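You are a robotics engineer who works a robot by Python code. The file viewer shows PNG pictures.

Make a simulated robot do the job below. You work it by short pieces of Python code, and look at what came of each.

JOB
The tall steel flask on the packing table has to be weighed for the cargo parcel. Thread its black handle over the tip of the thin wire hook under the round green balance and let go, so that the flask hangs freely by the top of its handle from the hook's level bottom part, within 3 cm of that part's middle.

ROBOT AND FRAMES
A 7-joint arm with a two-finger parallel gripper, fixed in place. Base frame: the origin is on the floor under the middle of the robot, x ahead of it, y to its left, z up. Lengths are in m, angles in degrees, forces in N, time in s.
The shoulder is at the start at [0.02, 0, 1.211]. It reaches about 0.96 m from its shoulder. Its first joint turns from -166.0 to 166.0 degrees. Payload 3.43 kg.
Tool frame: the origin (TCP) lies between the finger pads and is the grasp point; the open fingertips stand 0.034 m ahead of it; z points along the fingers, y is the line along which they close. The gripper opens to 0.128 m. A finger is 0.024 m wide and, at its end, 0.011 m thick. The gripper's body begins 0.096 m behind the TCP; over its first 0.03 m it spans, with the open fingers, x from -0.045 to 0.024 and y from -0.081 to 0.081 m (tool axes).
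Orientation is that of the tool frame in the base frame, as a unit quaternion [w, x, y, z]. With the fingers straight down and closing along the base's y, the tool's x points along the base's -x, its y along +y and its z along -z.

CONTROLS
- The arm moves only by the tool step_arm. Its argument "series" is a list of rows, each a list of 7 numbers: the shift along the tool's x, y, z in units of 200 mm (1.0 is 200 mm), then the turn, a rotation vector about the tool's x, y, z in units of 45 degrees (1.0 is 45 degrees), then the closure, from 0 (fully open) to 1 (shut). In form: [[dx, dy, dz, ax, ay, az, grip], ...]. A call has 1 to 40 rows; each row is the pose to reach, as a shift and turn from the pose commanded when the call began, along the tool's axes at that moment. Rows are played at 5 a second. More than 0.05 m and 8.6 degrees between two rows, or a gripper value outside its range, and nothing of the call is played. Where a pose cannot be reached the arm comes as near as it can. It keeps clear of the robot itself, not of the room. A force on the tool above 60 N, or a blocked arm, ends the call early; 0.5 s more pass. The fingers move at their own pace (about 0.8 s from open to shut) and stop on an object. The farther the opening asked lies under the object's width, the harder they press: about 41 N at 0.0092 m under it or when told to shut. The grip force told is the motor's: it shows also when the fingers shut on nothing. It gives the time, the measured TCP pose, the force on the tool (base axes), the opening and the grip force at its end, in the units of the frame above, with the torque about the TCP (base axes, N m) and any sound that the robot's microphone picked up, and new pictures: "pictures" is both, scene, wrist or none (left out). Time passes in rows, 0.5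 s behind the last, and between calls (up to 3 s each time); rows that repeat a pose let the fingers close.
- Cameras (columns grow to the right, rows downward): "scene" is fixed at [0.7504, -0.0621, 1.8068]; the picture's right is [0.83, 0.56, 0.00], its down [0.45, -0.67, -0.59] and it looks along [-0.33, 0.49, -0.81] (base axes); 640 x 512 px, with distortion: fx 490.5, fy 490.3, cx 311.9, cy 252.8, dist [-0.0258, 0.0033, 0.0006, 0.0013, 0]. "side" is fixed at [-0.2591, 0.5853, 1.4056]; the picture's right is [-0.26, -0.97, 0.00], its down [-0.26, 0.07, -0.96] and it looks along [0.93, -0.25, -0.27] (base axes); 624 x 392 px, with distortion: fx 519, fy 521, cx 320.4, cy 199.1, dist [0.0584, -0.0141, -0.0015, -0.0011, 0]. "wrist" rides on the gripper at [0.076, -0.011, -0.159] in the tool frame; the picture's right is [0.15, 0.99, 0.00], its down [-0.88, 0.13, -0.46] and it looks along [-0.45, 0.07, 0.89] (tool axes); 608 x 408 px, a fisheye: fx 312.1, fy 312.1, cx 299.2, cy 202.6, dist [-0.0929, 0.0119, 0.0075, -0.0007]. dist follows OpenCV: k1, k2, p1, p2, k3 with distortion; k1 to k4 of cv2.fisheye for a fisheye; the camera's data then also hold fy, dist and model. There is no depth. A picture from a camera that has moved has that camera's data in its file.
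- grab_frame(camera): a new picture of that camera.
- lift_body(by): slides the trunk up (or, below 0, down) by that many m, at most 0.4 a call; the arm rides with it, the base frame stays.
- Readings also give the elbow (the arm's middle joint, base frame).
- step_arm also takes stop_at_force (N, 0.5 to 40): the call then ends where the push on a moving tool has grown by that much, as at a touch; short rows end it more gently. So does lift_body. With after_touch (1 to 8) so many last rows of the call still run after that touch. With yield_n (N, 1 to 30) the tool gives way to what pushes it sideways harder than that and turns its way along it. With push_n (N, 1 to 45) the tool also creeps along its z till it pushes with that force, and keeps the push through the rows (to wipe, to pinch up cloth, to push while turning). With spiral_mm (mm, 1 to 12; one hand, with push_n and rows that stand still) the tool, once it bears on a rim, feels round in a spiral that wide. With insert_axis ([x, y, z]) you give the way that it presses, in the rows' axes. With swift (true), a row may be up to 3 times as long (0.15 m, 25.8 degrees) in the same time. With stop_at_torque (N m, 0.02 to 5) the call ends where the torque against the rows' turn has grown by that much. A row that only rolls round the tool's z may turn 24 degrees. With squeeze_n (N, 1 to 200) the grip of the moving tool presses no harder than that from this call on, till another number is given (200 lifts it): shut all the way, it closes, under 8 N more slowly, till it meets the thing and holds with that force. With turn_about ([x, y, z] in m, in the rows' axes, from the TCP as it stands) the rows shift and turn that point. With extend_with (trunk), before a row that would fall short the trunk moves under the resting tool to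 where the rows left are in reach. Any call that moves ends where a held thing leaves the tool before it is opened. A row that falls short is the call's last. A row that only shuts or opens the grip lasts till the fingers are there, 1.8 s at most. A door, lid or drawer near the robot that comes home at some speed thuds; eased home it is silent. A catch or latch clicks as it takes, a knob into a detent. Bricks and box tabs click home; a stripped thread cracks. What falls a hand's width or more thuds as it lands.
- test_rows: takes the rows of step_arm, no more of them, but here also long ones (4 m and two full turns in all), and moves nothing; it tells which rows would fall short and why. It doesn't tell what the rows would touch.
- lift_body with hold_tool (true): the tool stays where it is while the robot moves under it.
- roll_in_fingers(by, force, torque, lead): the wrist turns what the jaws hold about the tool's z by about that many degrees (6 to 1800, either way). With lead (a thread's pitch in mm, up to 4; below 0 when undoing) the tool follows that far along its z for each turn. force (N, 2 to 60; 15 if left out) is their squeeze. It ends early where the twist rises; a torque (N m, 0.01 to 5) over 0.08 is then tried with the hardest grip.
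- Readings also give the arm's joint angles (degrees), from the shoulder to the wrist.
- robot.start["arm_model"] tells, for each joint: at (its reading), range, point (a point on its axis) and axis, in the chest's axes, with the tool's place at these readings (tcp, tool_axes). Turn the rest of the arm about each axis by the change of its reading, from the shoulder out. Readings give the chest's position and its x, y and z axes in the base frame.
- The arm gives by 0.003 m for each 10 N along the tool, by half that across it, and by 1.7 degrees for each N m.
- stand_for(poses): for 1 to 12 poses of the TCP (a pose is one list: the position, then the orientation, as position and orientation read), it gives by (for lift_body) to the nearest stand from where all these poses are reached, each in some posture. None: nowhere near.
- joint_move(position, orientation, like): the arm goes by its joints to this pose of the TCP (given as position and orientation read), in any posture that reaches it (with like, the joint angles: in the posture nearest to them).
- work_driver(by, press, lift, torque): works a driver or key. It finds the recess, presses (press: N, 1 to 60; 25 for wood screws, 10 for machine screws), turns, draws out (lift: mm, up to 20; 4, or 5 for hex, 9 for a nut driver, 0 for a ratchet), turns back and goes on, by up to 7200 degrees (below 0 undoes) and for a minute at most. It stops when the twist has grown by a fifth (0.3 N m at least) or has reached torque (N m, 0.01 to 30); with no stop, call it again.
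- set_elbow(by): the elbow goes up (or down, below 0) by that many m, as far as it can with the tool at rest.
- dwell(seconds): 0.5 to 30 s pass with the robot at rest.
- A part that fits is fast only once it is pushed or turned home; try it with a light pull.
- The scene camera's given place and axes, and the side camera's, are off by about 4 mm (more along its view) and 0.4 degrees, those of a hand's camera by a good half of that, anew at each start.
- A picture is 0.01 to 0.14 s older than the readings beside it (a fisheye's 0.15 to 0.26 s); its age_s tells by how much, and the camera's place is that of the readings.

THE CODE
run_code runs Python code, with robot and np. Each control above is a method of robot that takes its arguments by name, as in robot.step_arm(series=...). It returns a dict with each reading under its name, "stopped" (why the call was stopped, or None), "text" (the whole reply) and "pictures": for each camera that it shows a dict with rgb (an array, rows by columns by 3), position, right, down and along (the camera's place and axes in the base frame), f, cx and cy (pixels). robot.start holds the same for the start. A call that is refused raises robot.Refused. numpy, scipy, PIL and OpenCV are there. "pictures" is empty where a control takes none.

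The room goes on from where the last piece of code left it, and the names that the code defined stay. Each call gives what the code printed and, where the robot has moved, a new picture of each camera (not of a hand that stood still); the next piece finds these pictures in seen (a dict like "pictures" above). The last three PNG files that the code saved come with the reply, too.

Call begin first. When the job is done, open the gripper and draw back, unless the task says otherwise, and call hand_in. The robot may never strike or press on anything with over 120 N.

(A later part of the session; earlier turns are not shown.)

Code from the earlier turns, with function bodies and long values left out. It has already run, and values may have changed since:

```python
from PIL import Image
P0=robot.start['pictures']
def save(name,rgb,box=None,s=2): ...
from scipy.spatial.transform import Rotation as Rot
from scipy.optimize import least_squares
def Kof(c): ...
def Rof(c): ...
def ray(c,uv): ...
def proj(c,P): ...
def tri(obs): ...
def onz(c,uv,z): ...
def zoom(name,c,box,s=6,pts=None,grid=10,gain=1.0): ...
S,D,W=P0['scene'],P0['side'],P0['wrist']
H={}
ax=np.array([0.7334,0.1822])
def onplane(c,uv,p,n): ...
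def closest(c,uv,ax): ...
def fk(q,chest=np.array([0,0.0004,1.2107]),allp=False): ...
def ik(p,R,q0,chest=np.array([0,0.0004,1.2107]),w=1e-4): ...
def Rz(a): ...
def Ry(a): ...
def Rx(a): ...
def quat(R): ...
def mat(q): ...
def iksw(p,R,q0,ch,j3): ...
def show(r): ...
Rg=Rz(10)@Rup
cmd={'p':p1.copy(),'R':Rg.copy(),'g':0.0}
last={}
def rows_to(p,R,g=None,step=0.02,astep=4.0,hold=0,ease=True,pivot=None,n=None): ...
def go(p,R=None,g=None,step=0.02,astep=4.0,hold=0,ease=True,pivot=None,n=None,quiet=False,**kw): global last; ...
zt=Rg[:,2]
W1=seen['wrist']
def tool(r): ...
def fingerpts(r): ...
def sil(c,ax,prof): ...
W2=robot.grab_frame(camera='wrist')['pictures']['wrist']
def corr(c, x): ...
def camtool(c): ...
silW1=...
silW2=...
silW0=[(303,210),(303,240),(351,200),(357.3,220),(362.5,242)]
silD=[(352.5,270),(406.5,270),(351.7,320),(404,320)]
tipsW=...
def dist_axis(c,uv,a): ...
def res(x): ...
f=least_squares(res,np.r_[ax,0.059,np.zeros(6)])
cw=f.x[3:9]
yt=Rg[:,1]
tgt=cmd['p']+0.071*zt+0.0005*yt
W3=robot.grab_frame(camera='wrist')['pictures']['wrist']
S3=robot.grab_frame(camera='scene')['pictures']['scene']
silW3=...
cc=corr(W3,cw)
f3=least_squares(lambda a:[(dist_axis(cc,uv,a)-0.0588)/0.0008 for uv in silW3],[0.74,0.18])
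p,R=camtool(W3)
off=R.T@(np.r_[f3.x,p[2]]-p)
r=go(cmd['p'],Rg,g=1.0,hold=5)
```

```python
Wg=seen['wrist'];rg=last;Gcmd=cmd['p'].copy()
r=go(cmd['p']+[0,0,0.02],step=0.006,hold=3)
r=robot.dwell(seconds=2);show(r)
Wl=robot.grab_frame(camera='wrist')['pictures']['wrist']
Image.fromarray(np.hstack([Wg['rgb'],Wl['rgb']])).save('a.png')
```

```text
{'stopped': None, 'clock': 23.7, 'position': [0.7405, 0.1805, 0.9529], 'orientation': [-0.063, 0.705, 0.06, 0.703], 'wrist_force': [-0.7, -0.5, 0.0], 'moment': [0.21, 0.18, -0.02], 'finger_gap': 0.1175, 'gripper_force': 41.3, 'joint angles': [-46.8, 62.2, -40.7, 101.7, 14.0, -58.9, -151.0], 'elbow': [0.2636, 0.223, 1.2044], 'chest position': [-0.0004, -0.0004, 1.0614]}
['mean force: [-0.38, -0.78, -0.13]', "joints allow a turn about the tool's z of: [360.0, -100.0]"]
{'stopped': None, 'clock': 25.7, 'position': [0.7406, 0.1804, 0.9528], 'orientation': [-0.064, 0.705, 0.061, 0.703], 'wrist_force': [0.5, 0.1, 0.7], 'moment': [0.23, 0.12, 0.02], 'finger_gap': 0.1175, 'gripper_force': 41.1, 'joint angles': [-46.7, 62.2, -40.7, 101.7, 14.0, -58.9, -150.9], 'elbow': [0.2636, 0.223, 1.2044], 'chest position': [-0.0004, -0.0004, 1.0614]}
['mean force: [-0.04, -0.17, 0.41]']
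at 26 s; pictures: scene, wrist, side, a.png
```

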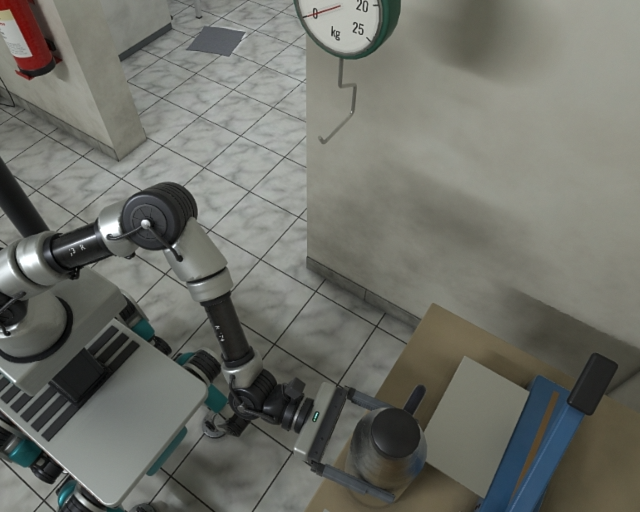

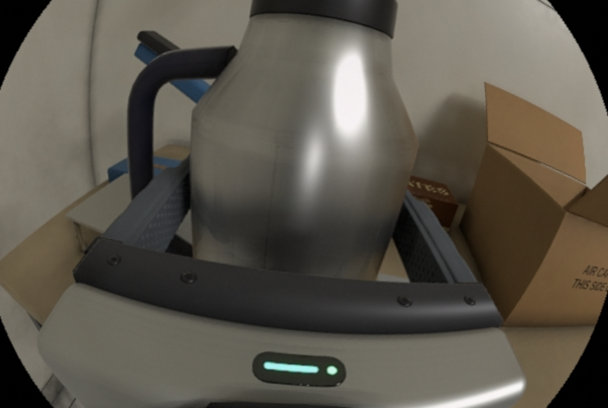

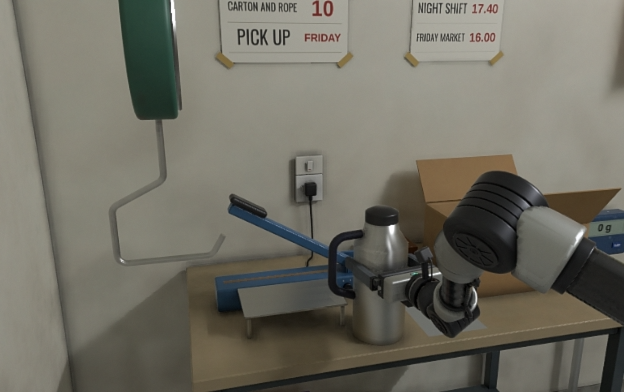

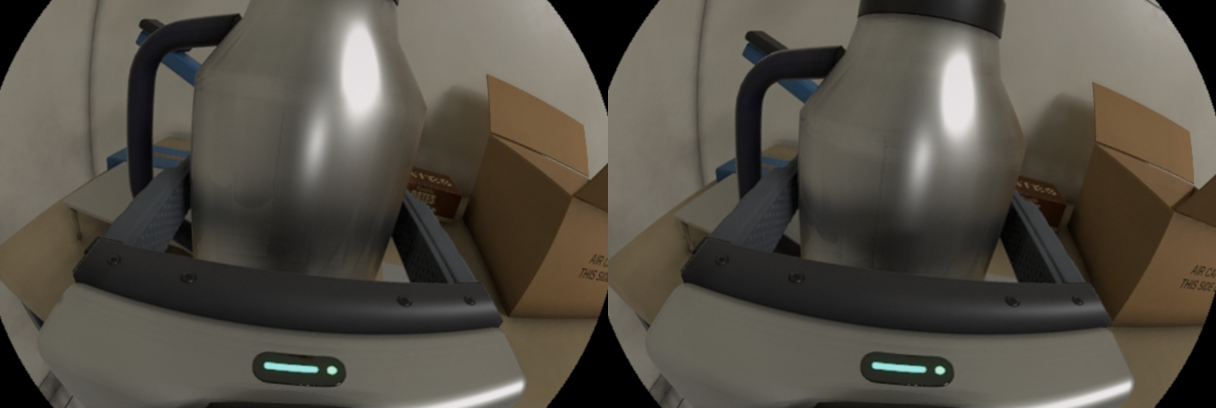

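```python
print(last['text'])
r=go(cmd['p']+[0,0,-0.012],step=0.004,ease=False,stop_at_force=2);print(r['text'])
r=robot.dwell(seconds=1);show(r)
Wl2=robot.grab_frame(camera='wrist')['pictures']['wrist'];Dl2=robot.grab_frame(camera='side')['pictures']['side'];Sl2=robot.grab_frame(camera='scene')['pictures']['scene']
zoom('a.png',Dl2,(315,190,480,355),6,grid=20,gain=1.5)
zoom('b.png',Sl2,(300,360,465,512),6,grid=20,gain=1.3)
zoom('c.png',Wl2,(60,0,520,320),2.5,grid=20,gain=1.6)
```

```text
clock: 23.7
position: [0.7405, 0.1805, 0.9529]
orientation: [-0.063, 0.705, 0.06, 0.703]
wrist_force: [-0.7, -0.5, 0.0]
mean force: [-0.38, -0.78, -0.13]
moment: [0.21, 0.18, -0.02]
finger_gap: 0.1175
gripper_force: 41.3
joint angles: [-46.8, 62.2, -40.7, 101.7, 14.0, -58.9, -151.0]
elbow: [0.2636, 0.223, 1.2044]
joints allow a turn about the tool's z of: [360.0, -100.0]
trunk travel left (down, up): [-0.125, 0.199]
chest position: [-0.0004, -0.0004, 1.0614]
chest axes: [[1.0, 0.0, 0.0], [0.0, 1.0, 0.0], [0.0, 0.0, 1.0]]
{'stopped': "stopped in row 2: the force on the tool changed by as much as was asked; the commanded pose now lies on the row's line, as far along as the tool got", 'clock': 26.7, 'position': [0.7407, 0.1803, 0.9528], 'orientation': [-0.064, 0.703, 0.061, 0.705], 'wrist_force': [-0.4, -0.4, -0.7], 'moment': [-0.02, -0.1, 0.05], 'finger_gap': 0.1175, 'gripper_force': 41.0, 'joint angles': [-46.8, 62.4, -40.8, 101.6, 14.2, -59.2, -150.9], 'elbow': [0.2665, 0.2241, 1.2047], 'chest position': [-0.0005, -0.0004, 1.0613]}
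["joints allow a turn about the tool's z of: [360.0, -100.0]", "stopped in row 2: the force on the tool changed by as much as was asked; the commanded pose now lies on the row's line, as far along as the tool got"]
clock: 26.7
position: [0.7407, 0.1803, 0.9528]
orientation: [-0.064, 0.703, 0.061, 0.705]
wrist_force: [-0.4, -0.4, -0.7]
moment: [-0.02, -0.1, 0.05]
finger_gap: 0.1175
gripper_force: 41.0
joint angles: [-46.8, 62.4, -40.8, 101.6, 14.2, -59.2, -150.9]
elbow: [0.2665, 0.2241, 1.2047]
joints allow a turn about the tool's z of: [360.0, -100.0]
trunk travel left (down, up): [-0.125, 0.199]
chest position: [-0.0005, -0.0004, 1.0613]
chest axes: [[1.0, 0.0, 0.0001], [0.0, 1.0, 0.0], [-0.0001, 0.0, 1.0]]
stopped in row 2: the force on the tool changed by as much as was asked; the commanded pose now lies on the row's line, as far along as the tool got
{'stopped': None, 'clock': 27.7, 'position': [0.7407, 0.1803, 0.9528], 'orientation': [-0.063, 0.704, 0.061, 0.705], 'wrist_force': [0.5, -0.1, 0.4], 'moment': [-0.01, -0.17, 0.04], 'finger_gap': 0.1175, 'gripper_force': 40.5, 'joint angles': [-46.8, 62.4, -40.8, 101.7, 14.2, -59.2, -150.9], 'elbow': [0.2665, 0.2241, 1.2047], 'chest position': [-0.0004, -0.0004, 1.0614]}
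['mean force: [0.23, -0.01, 0.13]']
at 28 s; pictures: scene, wrist, side, a.png, b.png, c.png
```

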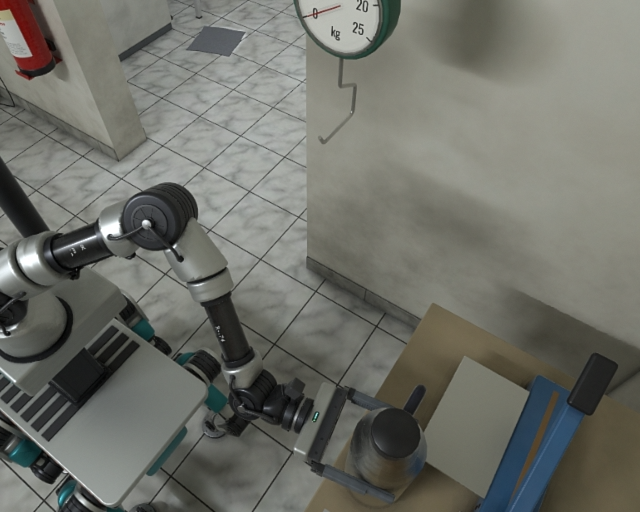

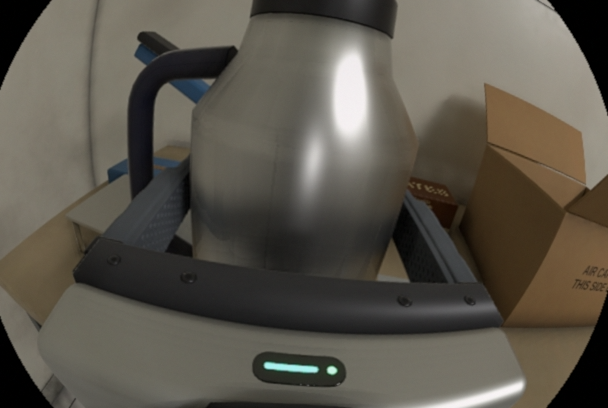

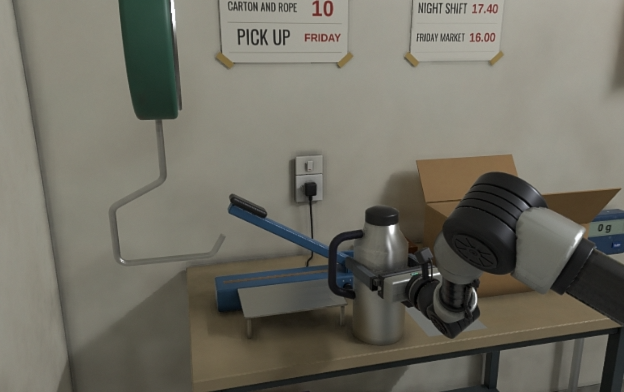

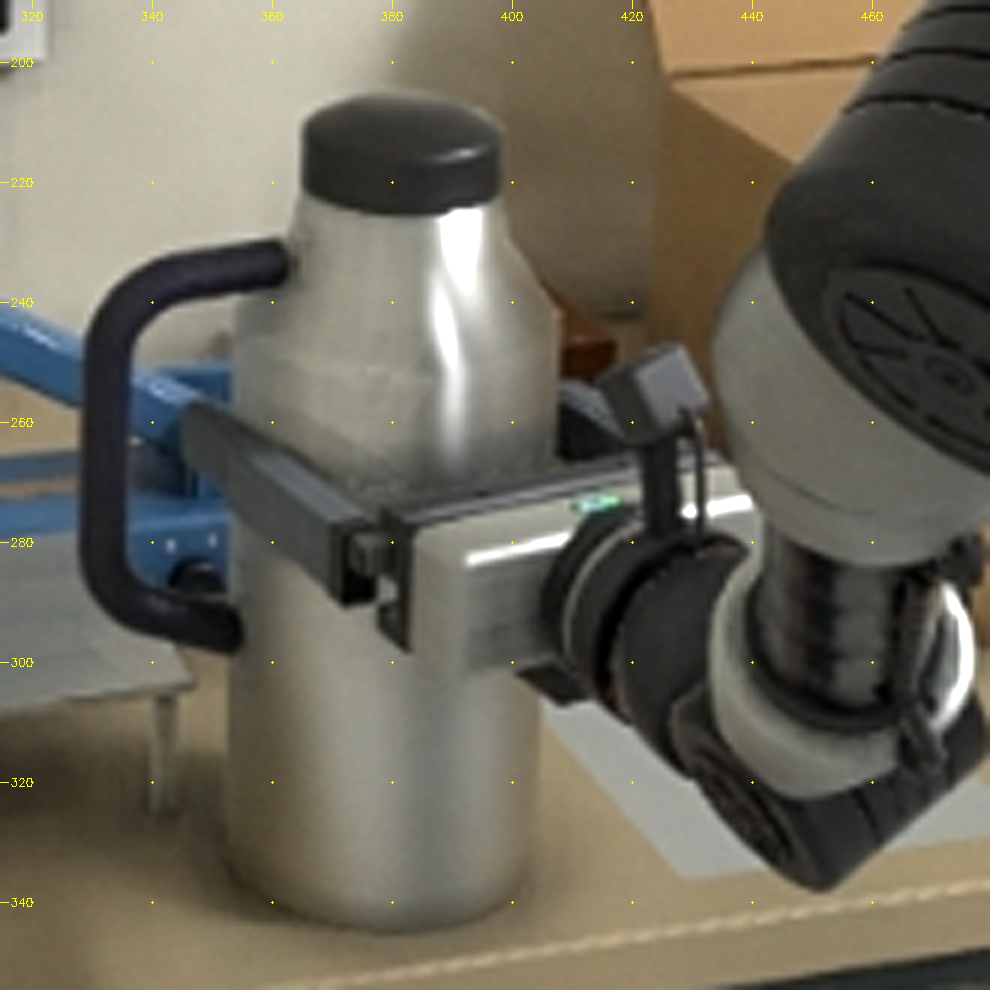

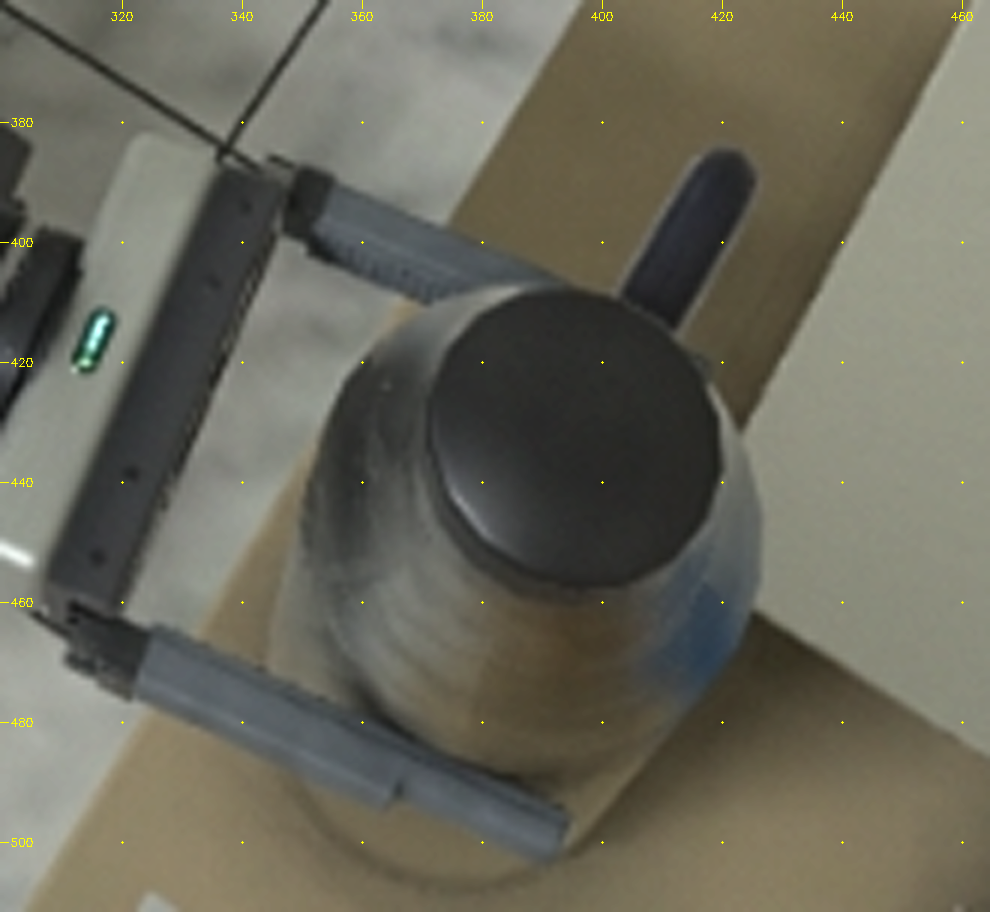

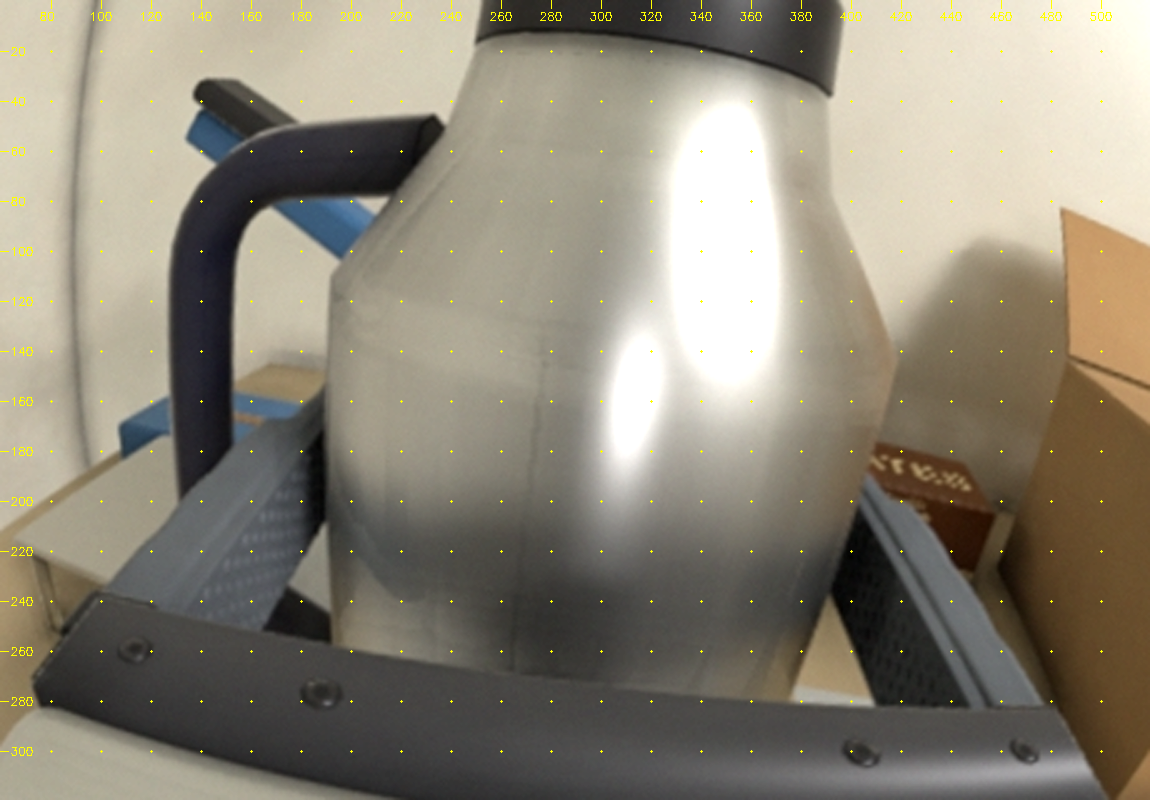

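```python
for th in (5,10,20):
    r=go([0.740,0.1800,0.935],Rg,step=0.003,ease=False,stop_at_force=th,quiet=True)
    print(th,r['stopped'],r['position'],r['wrist_force'],r['moment'],r['finger_gap'],r['gripper_force'])
    if not r['stopped']: break
r=robot.dwell(seconds=1);show(r)
```

```text
5 stopped in row 3: the force on the tool changed by as much as was asked; the commanded pose now lies on the row's line, as far along as the tool got [0.7407, 0.1803, 0.9528] [0.2, -0.4, 0.6] [0.0, 0.02, 0.0] 0.1175 41.2
10 stopped in row 4: the force on the tool changed by as much as was asked; the commanded pose now lies on the row's line, as far along as the tool got [0.7407, 0.1802, 0.9528] [0.2, -0.1, 2.5] [0.02, 0.02, -0.07] 0.1175 40.7
20 stopped in row 6: the force on the tool changed by as much as was asked; the commanded pose now lies on the row's line, as far along as the tool got [0.7406, 0.1801, 0.9527] [0.4, -0.5, 2.2] [0.24, -0.24, -0.02] 0.1175 40.4
{'stopped': None, 'clock': 33.0, 'position': [0.7406, 0.179, 0.9531], 'orientation': [-0.062, 0.704, 0.058, 0.705], 'wrist_force': [2.6, 0.2, 3.1], 'moment': [0.3, -0.18, -0.05], 'finger_gap': 0.1175, 'gripper_force': 40.8, 'joint angles': [-47.4, 62.7, -41.4, 101.8, 14.9, -58.8, -150.7], 'elbow': [0.2611, 0.2274, 1.2021], 'chest position': [-0.0005, -0.0005, 1.0614]}
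['mean force: [1.66, -0.3, 2.88]']
at 33 s; pictures: scene, wrist, side
```

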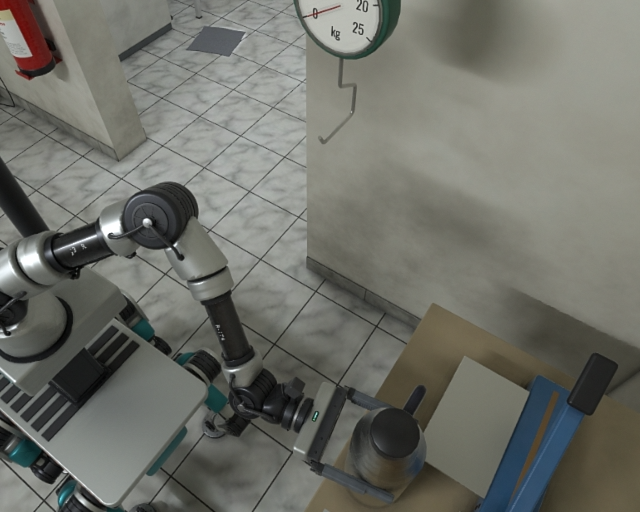

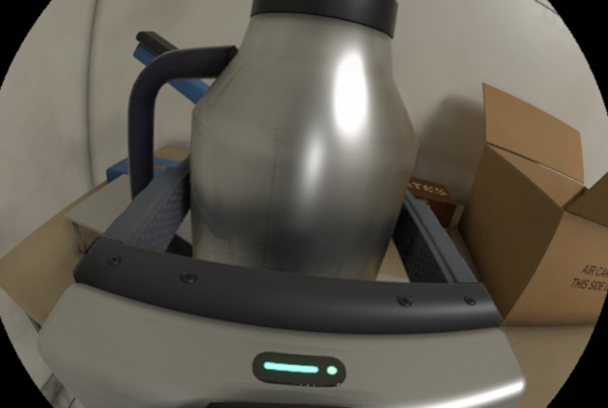

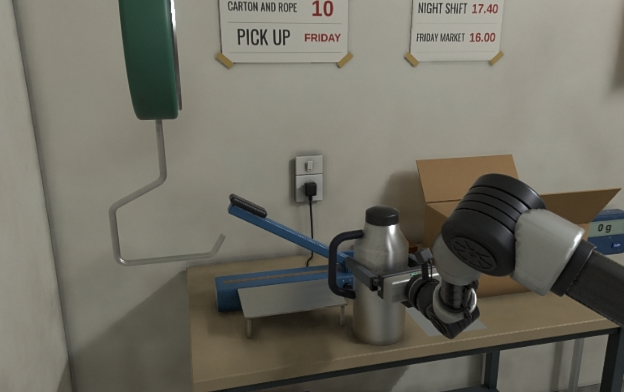

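```python
r=go(cmd['p'],cmd['R'],g=0.0,hold=4)
r=go([0.7405,0.1800,0.933],Rg,step=0.008,stop_at_force=4)
r=go(cmd['p'],Rg,g=0.06,hold=2)
r=go(cmd['p'],Rg,g=1.0,hold=7)
r=robot.dwell(seconds=1);show(r);rg=r
Wg=robot.grab_frame(camera='wrist')['pictures']['wrist']
r=go(cmd['p']+[0,0,0.008],step=0.003,hold=3)
r=robot.dwell(seconds=2);show(r)
Wl=robot.grab_frame(camera='wrist')['pictures']['wrist']
Image.fromarray(np.hstack([Wg['rgb'],Wl['rgb']])).save('a.png')
```

```text
{'stopped': None, 'clock': 34.8, 'position': [0.7406, 0.179, 0.9532], 'orientation': [-0.061, 0.704, 0.059, 0.705], 'wrist_force': [0.7, -0.9, 1.1], 'moment': [0.03, 0.01, 0.02], 'finger_gap': 0.128, 'gripper_force': 0.1, 'joint angles': [-47.4, 62.6, -41.3, 101.8, 14.9, -58.8, -150.7], 'elbow': [0.2622, 0.2265, 1.2028], 'chest position': [-0.0004, -0.0004, 1.0614]}
['mean force: [0.23, 0.2, 0.23]', "joints allow a turn about the tool's z of: [360.0, -100.0]"]
{'stopped': None, 'clock': 36.2, 'position': [0.739, 0.1807, 0.9319], 'orientation': [-0.057, 0.711, 0.063, 0.698], 'wrist_force': [-0.6, 0.5, 0.5], 'moment': [0.02, 0.03, -0.01], 'finger_gap': 0.128, 'gripper_force': 0.0, 'joint angles': [-47.2, 64.8, -40.8, 101.2, 15.5, -59.0, -150.8], 'elbow': [0.2647, 0.231, 1.1906], 'chest position': [-0.0004, -0.0004, 1.0614]}
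["joints allow a turn about the tool's z of: [360.0, -90.0]"]
{'stopped': None, 'clock': 37.0, 'position': [0.739, 0.1807, 0.9319], 'orientation': [-0.057, 0.711, 0.063, 0.698], 'wrist_force': [0.7, 0.5, 0.4], 'moment': [-0.02, 0.0, -0.03], 'finger_gap': 0.1199, 'gripper_force': 0.0, 'joint angles': [-47.2, 64.8, -40.8, 101.2, 15.5, -59.0, -150.8], 'elbow': [0.2647, 0.231, 1.1906], 'chest position': [-0.0004, -0.0004, 1.0614]}
['mean force: [0.24, -0.12, 0.06]', "joints allow a turn about the tool's z of: [360.0, -90.0]"]
{'stopped': None, 'clock': 39.0, 'position': [0.739, 0.1804, 0.932], 'orientation': [-0.057, 0.711, 0.062, 0.698], 'wrist_force': [-0.9, 0.2, 0.3], 'moment': [0.0, 0.02, -0.04], 'finger_gap': 0.1171, 'gripper_force': 41.4, 'joint angles': [-47.2, 64.8, -40.8, 101.2, 15.5, -59.0, -150.7], 'elbow': [0.2674, 0.2314, 1.1921], 'chest position': [-0.0004, -0.0004, 1.0614]}
['mean force: [-0.04, 0.03, -0.03]', "joints allow a turn about the tool's z of: [360.0, -90.0]"]
{'stopped': None, 'clock': 40.0, 'position': [0.739, 0.1804, 0.932], 'orientation': [-0.057, 0.711, 0.062, 0.698], 'wrist_force': [0.2, -0.4, 0.3], 'moment': [0.0, 0.03, -0.03], 'finger_gap': 0.1171, 'gripper_force': 40.9, 'joint angles': [-47.2, 64.8, -40.8, 101.2, 15.5, -59.0, -150.7], 'elbow': [0.2674, 0.2314, 1.1921], 'chest position': [-0.0004, -0.0004, 1.0614]}
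['mean force: [-0.06, 0.21, -0.19]']
{'stopped': None, 'clock': 41.6, 'position': [0.7385, 0.1789, 0.9402], 'orientation': [-0.057, 0.711, 0.064, 0.698], 'wrist_force': [0.9, -0.3, -5.2], 'moment': [-0.06, 0.01, -0.04], 'finger_gap': 0.1171, 'gripper_force': 40.5, 'joint angles': [-47.5, 63.6, -41.3, 101.8, 14.8, -58.4, -150.7], 'elbow': [0.2611, 0.2295, 1.1971], 'chest position': [0.0, -0.0003, 1.0614]}
['mean force: [0.09, -0.07, -5.86]', "joints allow a turn about the tool's z of: [360.0, -100.0]"]
{'stopped': None, 'clock': 43.6, 'position': [0.7388, 0.179, 0.9398], 'orientation': [-0.056, 0.711, 0.063, 0.698], 'wrist_force': [0.4, 0.3, -6.1], 'moment': [-0.07, 0.0, 0.0], 'finger_gap': 0.1171, 'gripper_force': 40.5, 'joint angles': [-47.5, 63.7, -41.3, 101.7, 14.9, -58.5, -150.7], 'elbow': [0.2647, 0.2295, 1.1951], 'chest position': [0.0, -0.0003, 1.0614]}
['mean force: [-0.04, -0.13, -6.49]']
at 44 s; pictures: scene, wrist, side, a.png
```

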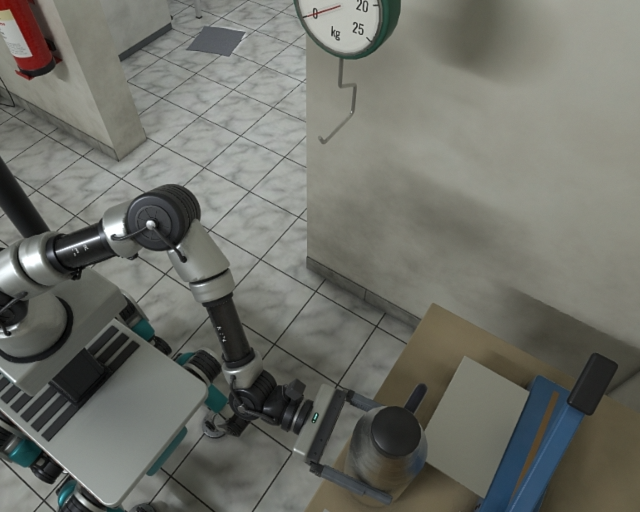

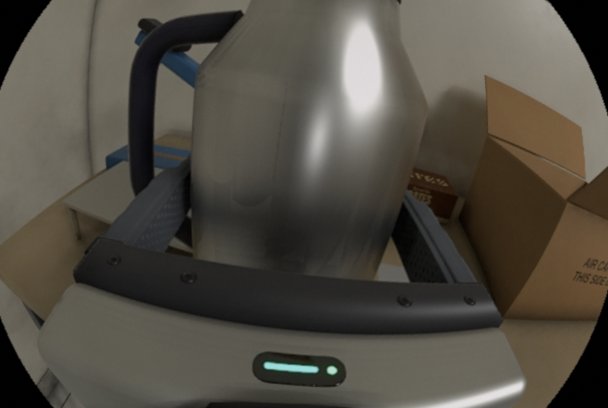

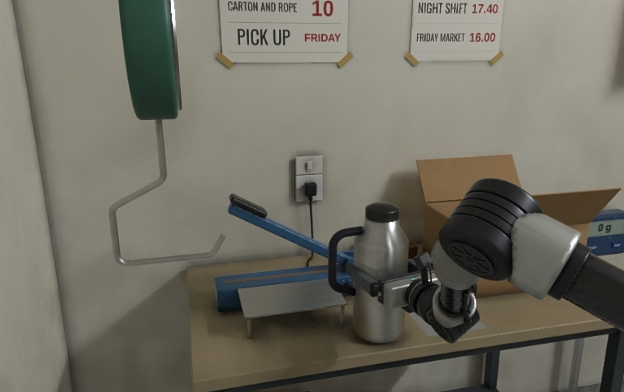

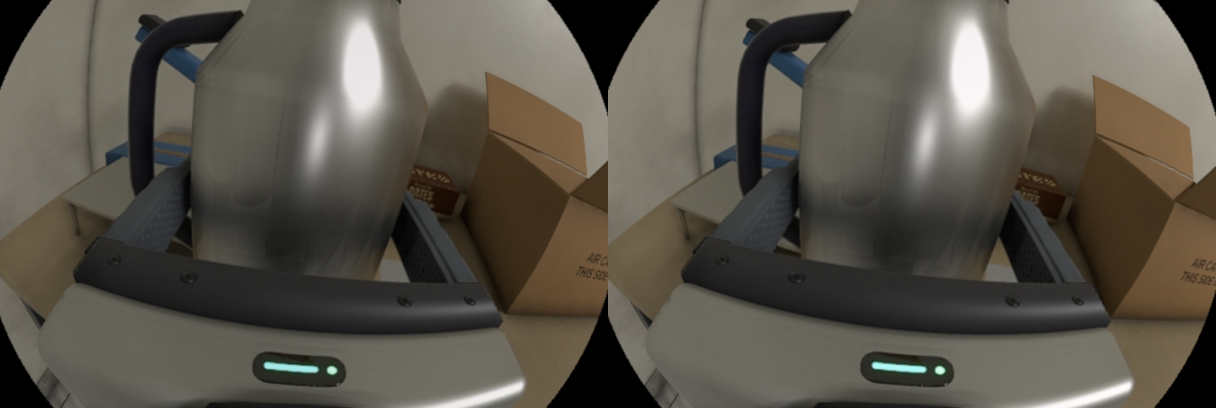

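```python
r=go(cmd['p']+[0,0,0.015],step=0.004,hold=3)
r=robot.dwell(seconds=5);show(r)
r=go(cmd['p']+[0,0,0.025],step=0.006,hold=3)
r=robot.dwell(seconds=4);show(r)
Wl=robot.grab_frame(camera='wrist')['pictures']['wrist']
Image.fromarray(np.hstack([Wg['rgb'],Wl['rgb']])).save('a.png')
```

```text
{'stopped': None, 'clock': 45.5, 'position': [0.7391, 0.1813, 0.9545], 'orientation': [-0.056, 0.711, 0.063, 0.698], 'wrist_force': [0.0, -0.2, -5.9], 'moment': [-0.1, -0.05, -0.04], 'finger_gap': 0.1171, 'gripper_force': 41.4, 'joint angles': [-48.0, 62.0, -42.1, 102.2, 13.9, -57.3, -150.7], 'elbow': [0.2607, 0.2271, 1.2063], 'chest position': [0.0, -0.0003, 1.0614]}
['mean force: [-0.01, -0.14, -6.53]', "joints allow a turn about the tool's z of: [360.0, -100.0]"]
{'stopped': None, 'clock': 50.5, 'position': [0.7391, 0.1813, 0.9544], 'orientation': [-0.056, 0.711, 0.063, 0.698], 'wrist_force': [0.0, 0.0, -5.9], 'moment': [-0.06, 0.01, -0.03], 'finger_gap': 0.1171, 'gripper_force': 41.5, 'joint angles': [-48.0, 62.0, -42.1, 102.2, 13.9, -57.3, -150.7], 'elbow': [0.2607, 0.2271, 1.2063], 'chest position': [0.0, -0.0003, 1.0614]}
['mean force: [0.11, 0.07, -6.24]']
{'stopped': None, 'clock': 52.6, 'position': [0.74, 0.1814, 0.9789], 'orientation': [-0.056, 0.711, 0.063, 0.698], 'wrist_force': [0.3, -0.2, -6.8], 'moment': [-0.08, 0.02, -0.02], 'finger_gap': 0.1171, 'gripper_force': 40.7, 'joint angles': [-48.8, 59.1, -43.3, 103.1, 12.2, -55.4, -150.5], 'elbow': [0.2522, 0.2282, 1.2226], 'chest position': [0.0, -0.0003, 1.0614]}
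['mean force: [-0.34, 0.09, -6.01]', "joints allow a turn about the tool's z of: [360.0, -100.0]"]
{'stopped': None, 'clock': 56.6, 'position': [0.74, 0.1815, 0.9788], 'orientation': [-0.056, 0.711, 0.063, 0.698], 'wrist_force': [-0.3, -0.4, -6.5], 'moment': [-0.11, -0.02, 0.01], 'finger_gap': 0.1171, 'gripper_force': 40.6, 'joint angles': [-48.8, 59.1, -43.3, 103.1, 12.3, -55.4, -150.5], 'elbow': [0.2522, 0.2282, 1.2226], 'chest position': [0.0, -0.0003, 1.0614]}
['mean force: [-0.15, -0.05, -6.32]']
at 57 s; pictures: scene, wrist, side, a.png
```

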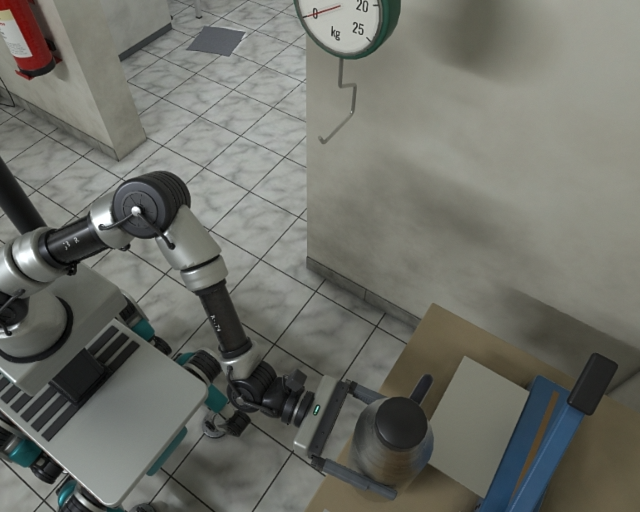

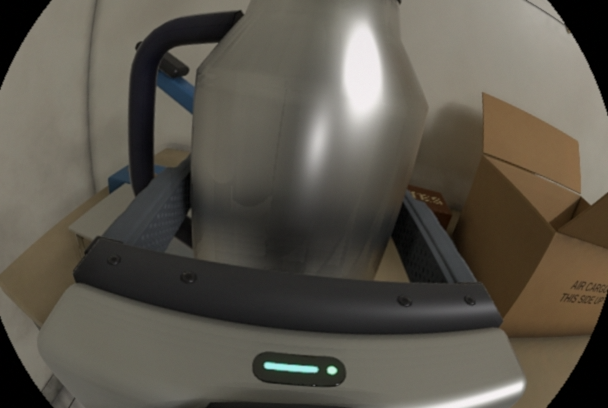

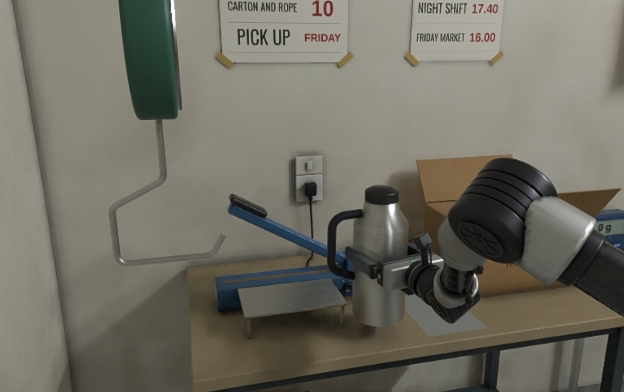

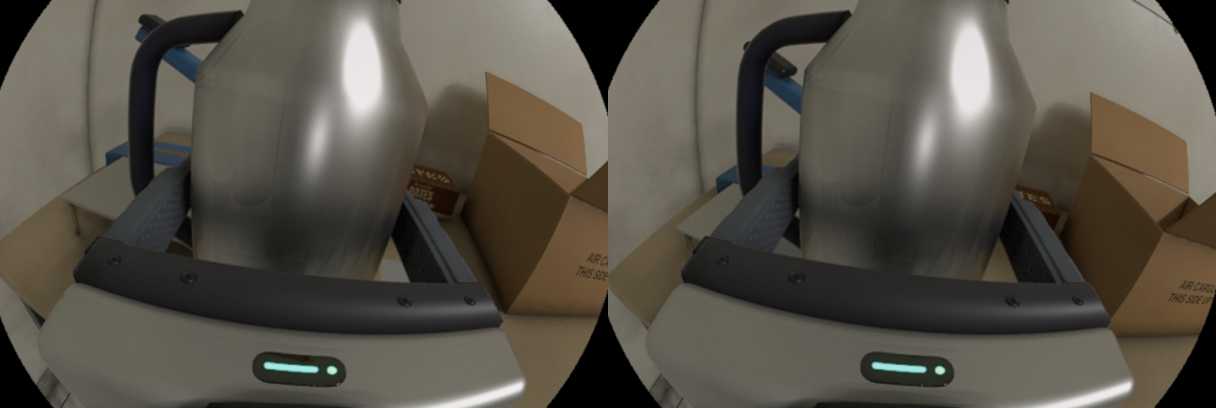

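```python
def avgpose(n=6):
    ps=[];Rs=[]
    for i in range(n):
        c=robot.grab_frame(camera='wrist')['pictures']['wrist'];p,R=camtool(c);ps.append(p);Rs.append(R)
    return np.mean(ps,0),Rot.from_matrix(np.array(Rs)).mean().as_matrix(),np.std(ps,0)
print(avgpose(4),cmd)
pg,Rgm=tool(rg)
print(pg,Rgm)
zoom('a.png',Wg,(110,0,270,260),5,grid=10,gain=1.6)
# handle plane check from the earlier views
for nm,c,L in (('W1',W1,[(204.5,100),(203.3,120),(250,45)]),('W2',W2,[(180.5,110),(179,140),(230,44)]),('W3',W3,[(146.3,100),(145.5,140),(210,31)])):
    cc=corr(c,cw)
    print(nm,[onplane(cc,uv,[0.7405,0,0],[1,0,0]) for uv in L])
```

```text
(array([0.7411, 0.1789, 0.9796]), array([[ 0.0168,  0.1682,  0.9856],
       [ 0.0094, -0.9857,  0.1681],
       [ 0.9998,  0.0064, -0.0181]]), array([0., 0., 0.])) {'p': array([0.7405, 0.18  , 0.981 ]), 'R': array([[ 0.    ,  0.1736,  0.9848],
       [ 0.    , -0.9848,  0.1736],
       [ 1.    ,  0.    ,  0.    ]]), 'g': 1.0}
[0.739  0.1804 0.932 ] [[ 0.0177  0.1678  0.9857]
 [ 0.0086 -0.9858  0.1676]
 [ 0.9998  0.0055 -0.0189]]
W1 [array([0.7405, 0.2891, 0.9582]), array([0.7405, 0.2888, 0.9352]), array([0.7405, 0.244 , 1.0226])]
W2 [array([0.7405, 0.2878, 0.9635]), array([0.7405, 0.2883, 0.9358]), array([0.7405, 0.2469, 1.0233])]
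W3 [array([0.7405, 0.2864, 0.9787]), array([0.7405, 0.2867, 0.9513]), array([0.7405, 0.2436, 1.023 ])]
at 57 s; pictures: a.png
```

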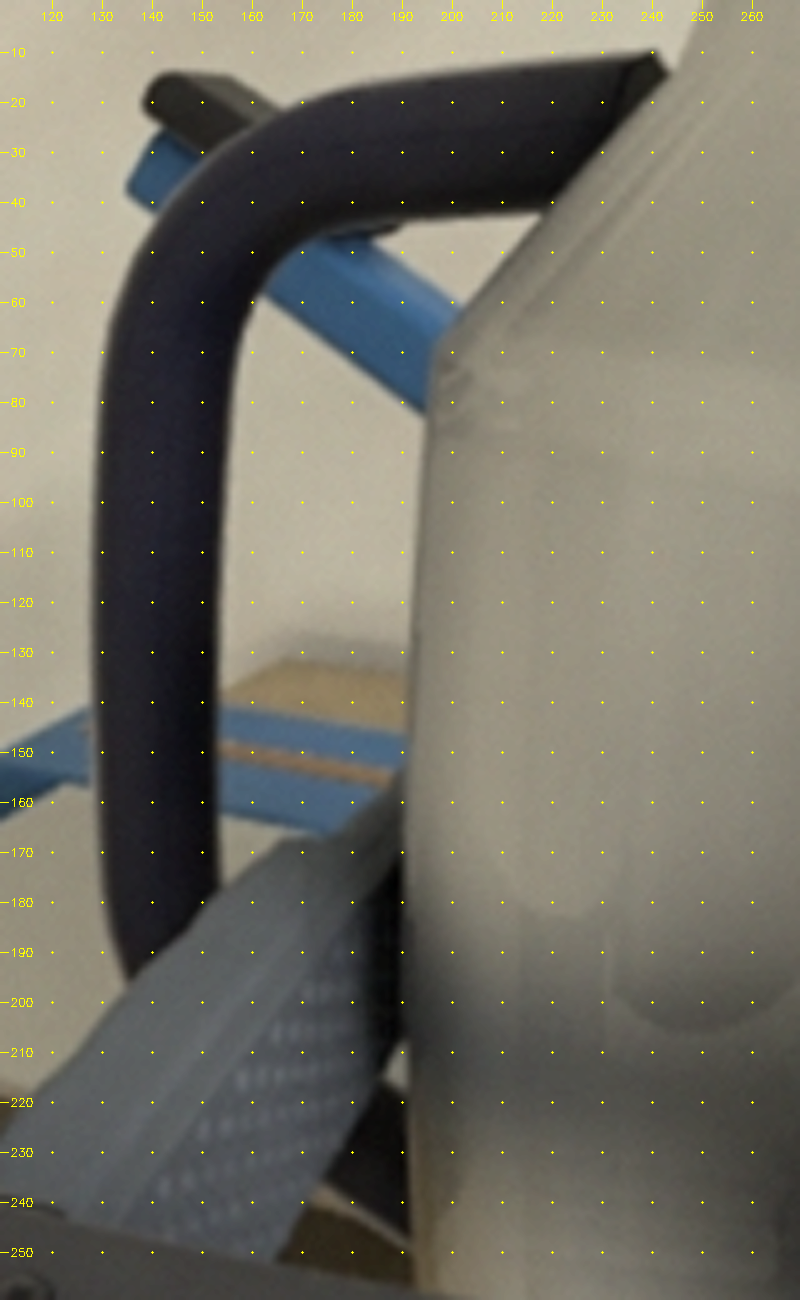

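```python
pg,Rgm=camtool(Wg);print(pg)
cc=corr(Wg,cw)
silg=[(196,72),(193.5,110),(191,150),(191.5,215),(192.5,250)]
Fo=pg+Rgm[:,2]*0.002     # flask axis at the height of the TCP
inner=[(218,42),(200,42.7),(185,44),(175,45.5),(167,50.5),(161,58),(157,68),(155,90),(153.3,130),(153.3,170)]
outer=[(235,10.7),(200,14.5),(175,19),(160,26.5),(145,39),(136,53),(130.5,70),(128.5,110),(128.5,150)]
IN=np.array([onplane(cc,uv,Fo,[1,0,0])-Fo for uv in inner]);OUT=np.array([onplane(cc,uv,Fo,[1,0,0])-Fo for uv in outer])
print(IN,OUT,[dist_axis(cc,uv,Fo[:2]) for uv in silg])
# resync command
cmd['R']=Rot.from_matrix(np.array([Rgm,mat(rg['orientation'])])).mean().as_matrix();R0=cmd['R'].copy()
r=go([0.70,0.185,1.05],R0,step=0.015)
print(robot.test_rows(series=rows_to([0.59,0.32,1.09],Rz(40)@R0))['text'])
r=go([0.59,0.32,1.09],Rz(40)@R0,step=0.015,astep=3)
```

```text
[0.74   0.1788 0.9326]
[[ 0.      0.0565  0.0813]
 [ 0.      0.0681  0.0807]
 [ 0.      0.0783  0.0799]
 [ 0.      0.0855  0.079 ]
 [ 0.      0.0911  0.0759]
 [ 0.      0.0952  0.0711]
 [ 0.      0.0977  0.0645]
 [ 0.      0.0981  0.0501]
 [ 0.      0.0985  0.0232]
 [ 0.      0.0993 -0.0054]] [[0.     0.0492 0.1006]
 [0.     0.0709 0.0985]
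 [0.     0.0882 0.0964]
 [0.     0.0991 0.0921]
 [0.     0.1105 0.0844]
 [0.     0.1173 0.0751]
 [0.     0.1212 0.0634]
 [0.     0.1216 0.0353]
 [0.     0.1225 0.0059]] [np.float64(0.06009867296984096), np.float64(0.059766325423718264), np.float64(0.06012988441174353), np.float64(0.060037511870964066), np.float64(0.06054283501746973)]
{'stopped': None, 'clock': 58.8, 'position': [0.6992, 0.1864, 1.0493], 'orientation': [-0.056, 0.711, 0.064, 0.698], 'wrist_force': [-0.5, -0.8, -6.8], 'moment': [-0.1, -0.01, 0.01], 'finger_gap': 0.1171, 'gripper_force': 40.9, 'joint angles': [-55.2, 46.9, -46.9, 112.4, 9.2, -53.0, -153.4], 'elbow': [0.2018, 0.2144, 1.2892], 'chest position': [0.0003, 0.0007, 1.0622]}
["joints allow a turn about the tool's z of: [360.0, -120.0]"]
every row is in reach
{'stopped': None, 'clock': 63.1, 'position': [0.5896, 0.3201, 1.0881], 'orientation': [-0.29, 0.649, 0.301, 0.636], 'wrist_force': [-0.1, 0.8, -6.7], 'moment': [-0.05, -0.1, -0.01], 'finger_gap': 0.1171, 'gripper_force': 40.3, 'joint angles': [-54.1, 36.0, -44.5, 118.0, -32.8, -72.5, -141.5], 'elbow': [0.1782, 0.1734, 1.338], 'chest position': [0.0002, 0.0008, 1.0622]}
["joints allow a turn about the tool's z of: [360.0, -110.0]"]
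at 63 s; pictures: scene, wrist, side
```

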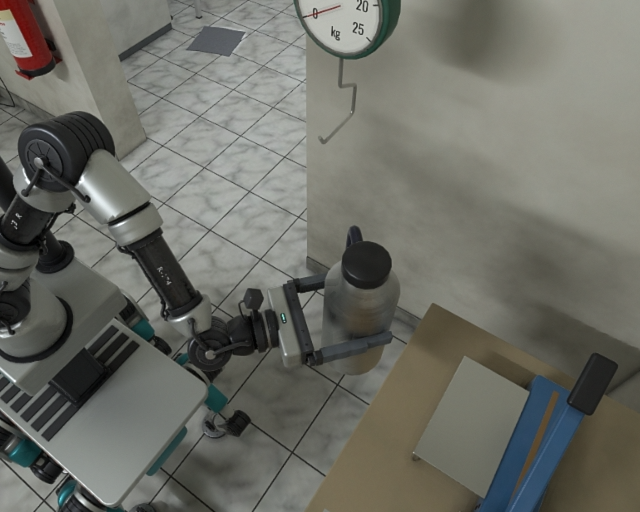

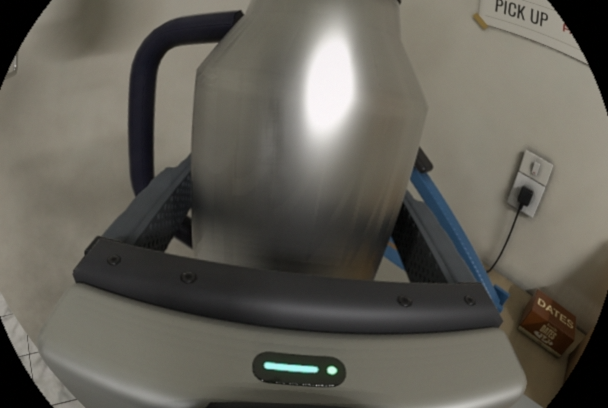

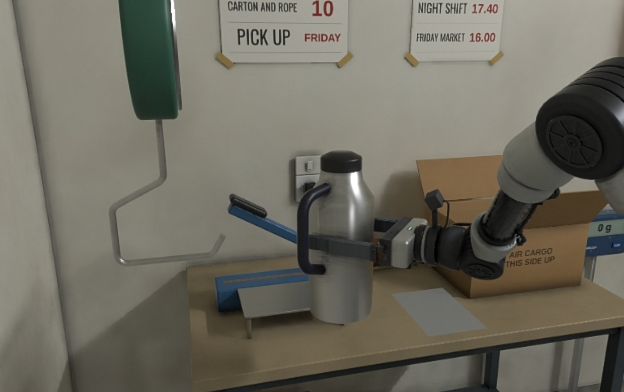

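```python
R90=Rz(90)@R0
print(robot.test_rows(series=rows_to([0.445,0.44,1.12],R90))['text'])
r=go([0.445,0.44,1.12],R90,step=0.015,astep=3,hold=2)
W4,S4,D4=[robot.grab_frame(camera=c)['pictures'][c] for c in ('wrist','scene','side')]
HK=np.array([H[k] for k in ('tip','b1','b2','c','d')])
zoom('a.png',W4,(90,0,290,230),5,pts=proj(corr(W4,cw),HK),grid=10,gain=1.4)
```

```text
every row is in reach
{'stopped': None, 'clock': 68.6, 'position': [0.4441, 0.4393, 1.1175], 'orientation': [-0.533, 0.461, 0.548, 0.451], 'wrist_force': [-0.6, -0.1, -7.1], 'moment': [-0.01, -0.07, -0.02], 'finger_gap': 0.1171, 'gripper_force': 40.8, 'joint angles': [-51.2, 39.7, -38.8, 100.7, -67.1, -97.8, -130.0], 'elbow': [0.1953, 0.1819, 1.321], 'chest position': [0.0001, 0.0008, 1.0622]}
['mean force: [0.12, -0.27, -6.75]', "joints allow a turn about the tool's z of: [300.0, -50.0]"]
at 69 s; pictures: scene, wrist, side, a.png
```

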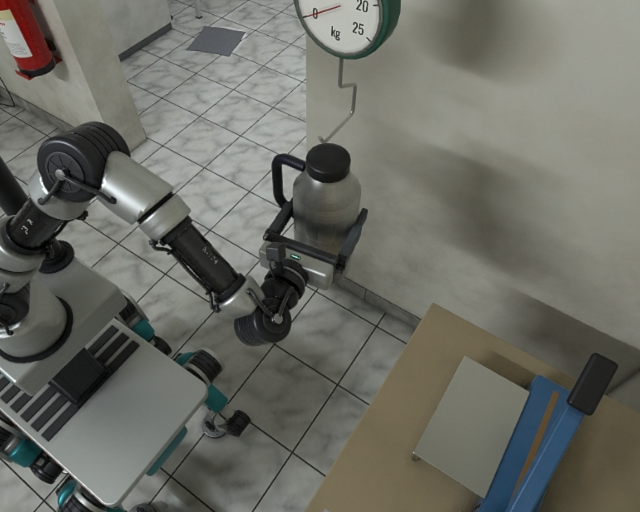

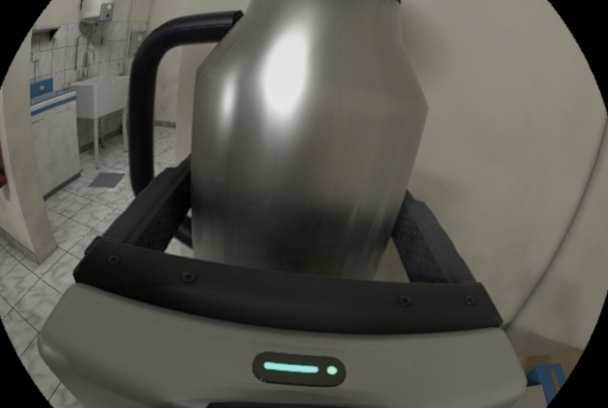

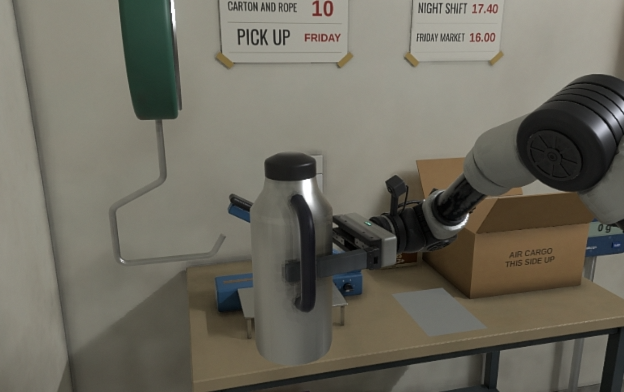

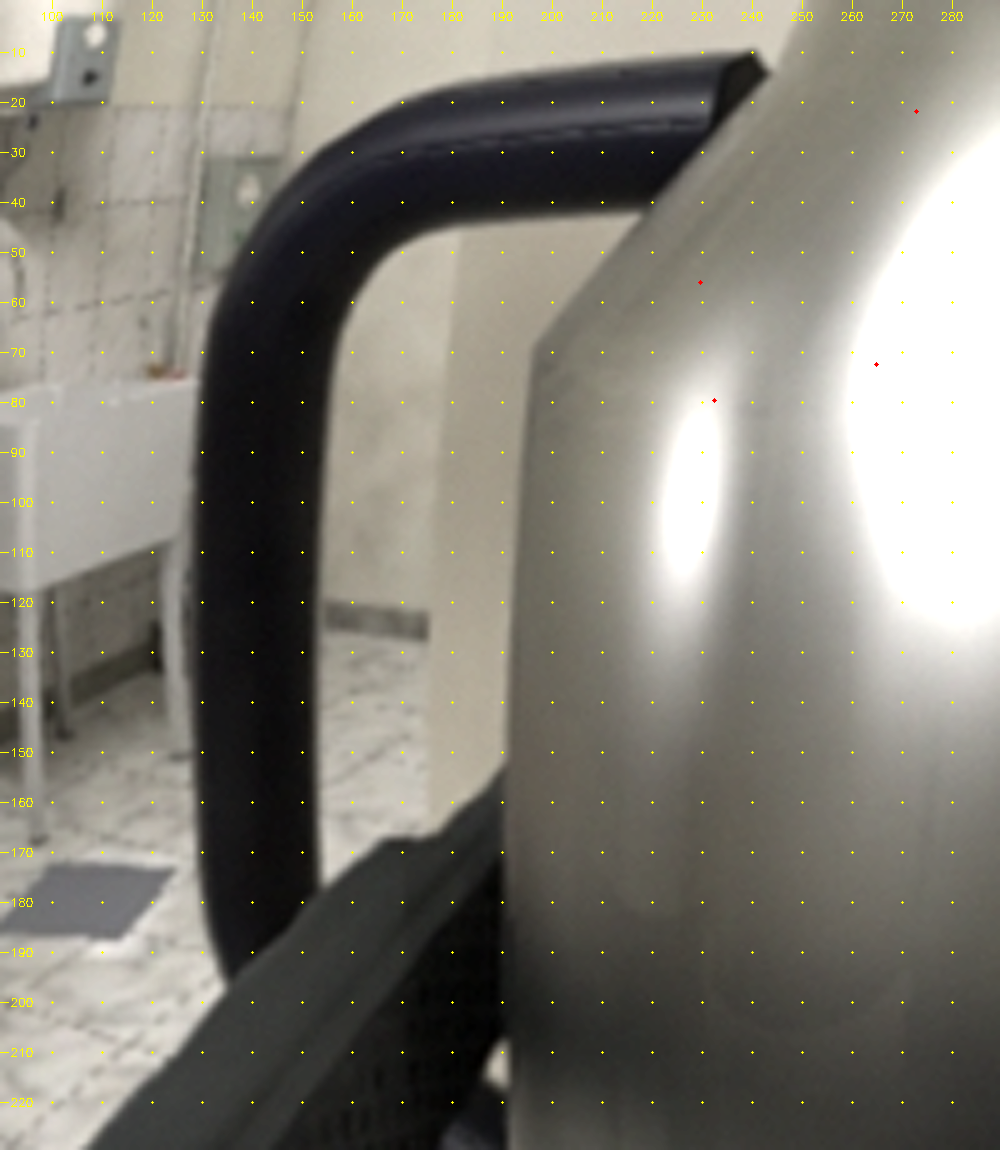

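```python
def flaskpose(p,R):
    RF=R@Rgm.T; return p+R[:,2]*0.002,RF
hcl=np.array([[0,0.05,0.0905],[0,0.07,0.0896],[0,0.087,0.0877],[0,0.1005,0.0805],[0,0.1075,0.070],[0,0.1095,0.055],[0,0.110,0.02],[0,0.110,-0.005],[0,0.102,-0.03],[0,0.082,-0.04],[0,0.06,-0.046]])
th=np.radians(np.arange(0,360,20));capr=np.c_[0.035*np.cos(th),0.035*np.sin(th),np.full(len(th),0.139)]
def fmodel(c4):
    o,RF=flaskpose(*camtool(c4));return o+np.r_[hcl,capr]@RF.T
zoom('a.png',S4,(260,110,380,270),7,pts=proj(S4,np.r_[fmodel(W4),HK]),grid=10,gain=1.4)
zoom('b.png',D4,(200,140,350,330),6,pts=proj(D4,np.r_[fmodel(W4),HK]),grid=10,gain=1.4)
r=go([0.505,0.45,1.12],R90,step=0.012,hold=2)
W5,S5,D5=[robot.grab_frame(camera=c)['pictures'][c] for c in ('wrist','scene','side')]
zoom('c.png',W5,(90,0,290,230),5,pts=proj(corr(W5,cw),HK),grid=10,gain=1.4)
```

```text
{'stopped': None, 'clock': 70.7, 'position': [0.5033, 0.4514, 1.1183], 'orientation': [-0.533, 0.461, 0.547, 0.451], 'wrist_force': [-0.8, -0.1, -5.7], 'moment': [0.01, -0.11, 0.02], 'finger_gap': 0.1171, 'gripper_force': 41.6, 'joint angles': [-45.0, 46.9, -36.5, 86.2, -65.3, -97.4, -123.4], 'elbow': [0.2359, 0.1846, 1.2891], 'chest position': [0.0001, 0.0008, 1.0622]}
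['mean force: [0.3, 0.23, -6.8]', "joints allow a turn about the tool's z of: [300.0, -50.0]"]
at 71 s; pictures: scene, wrist, side, a.png, b.png, c.png
```

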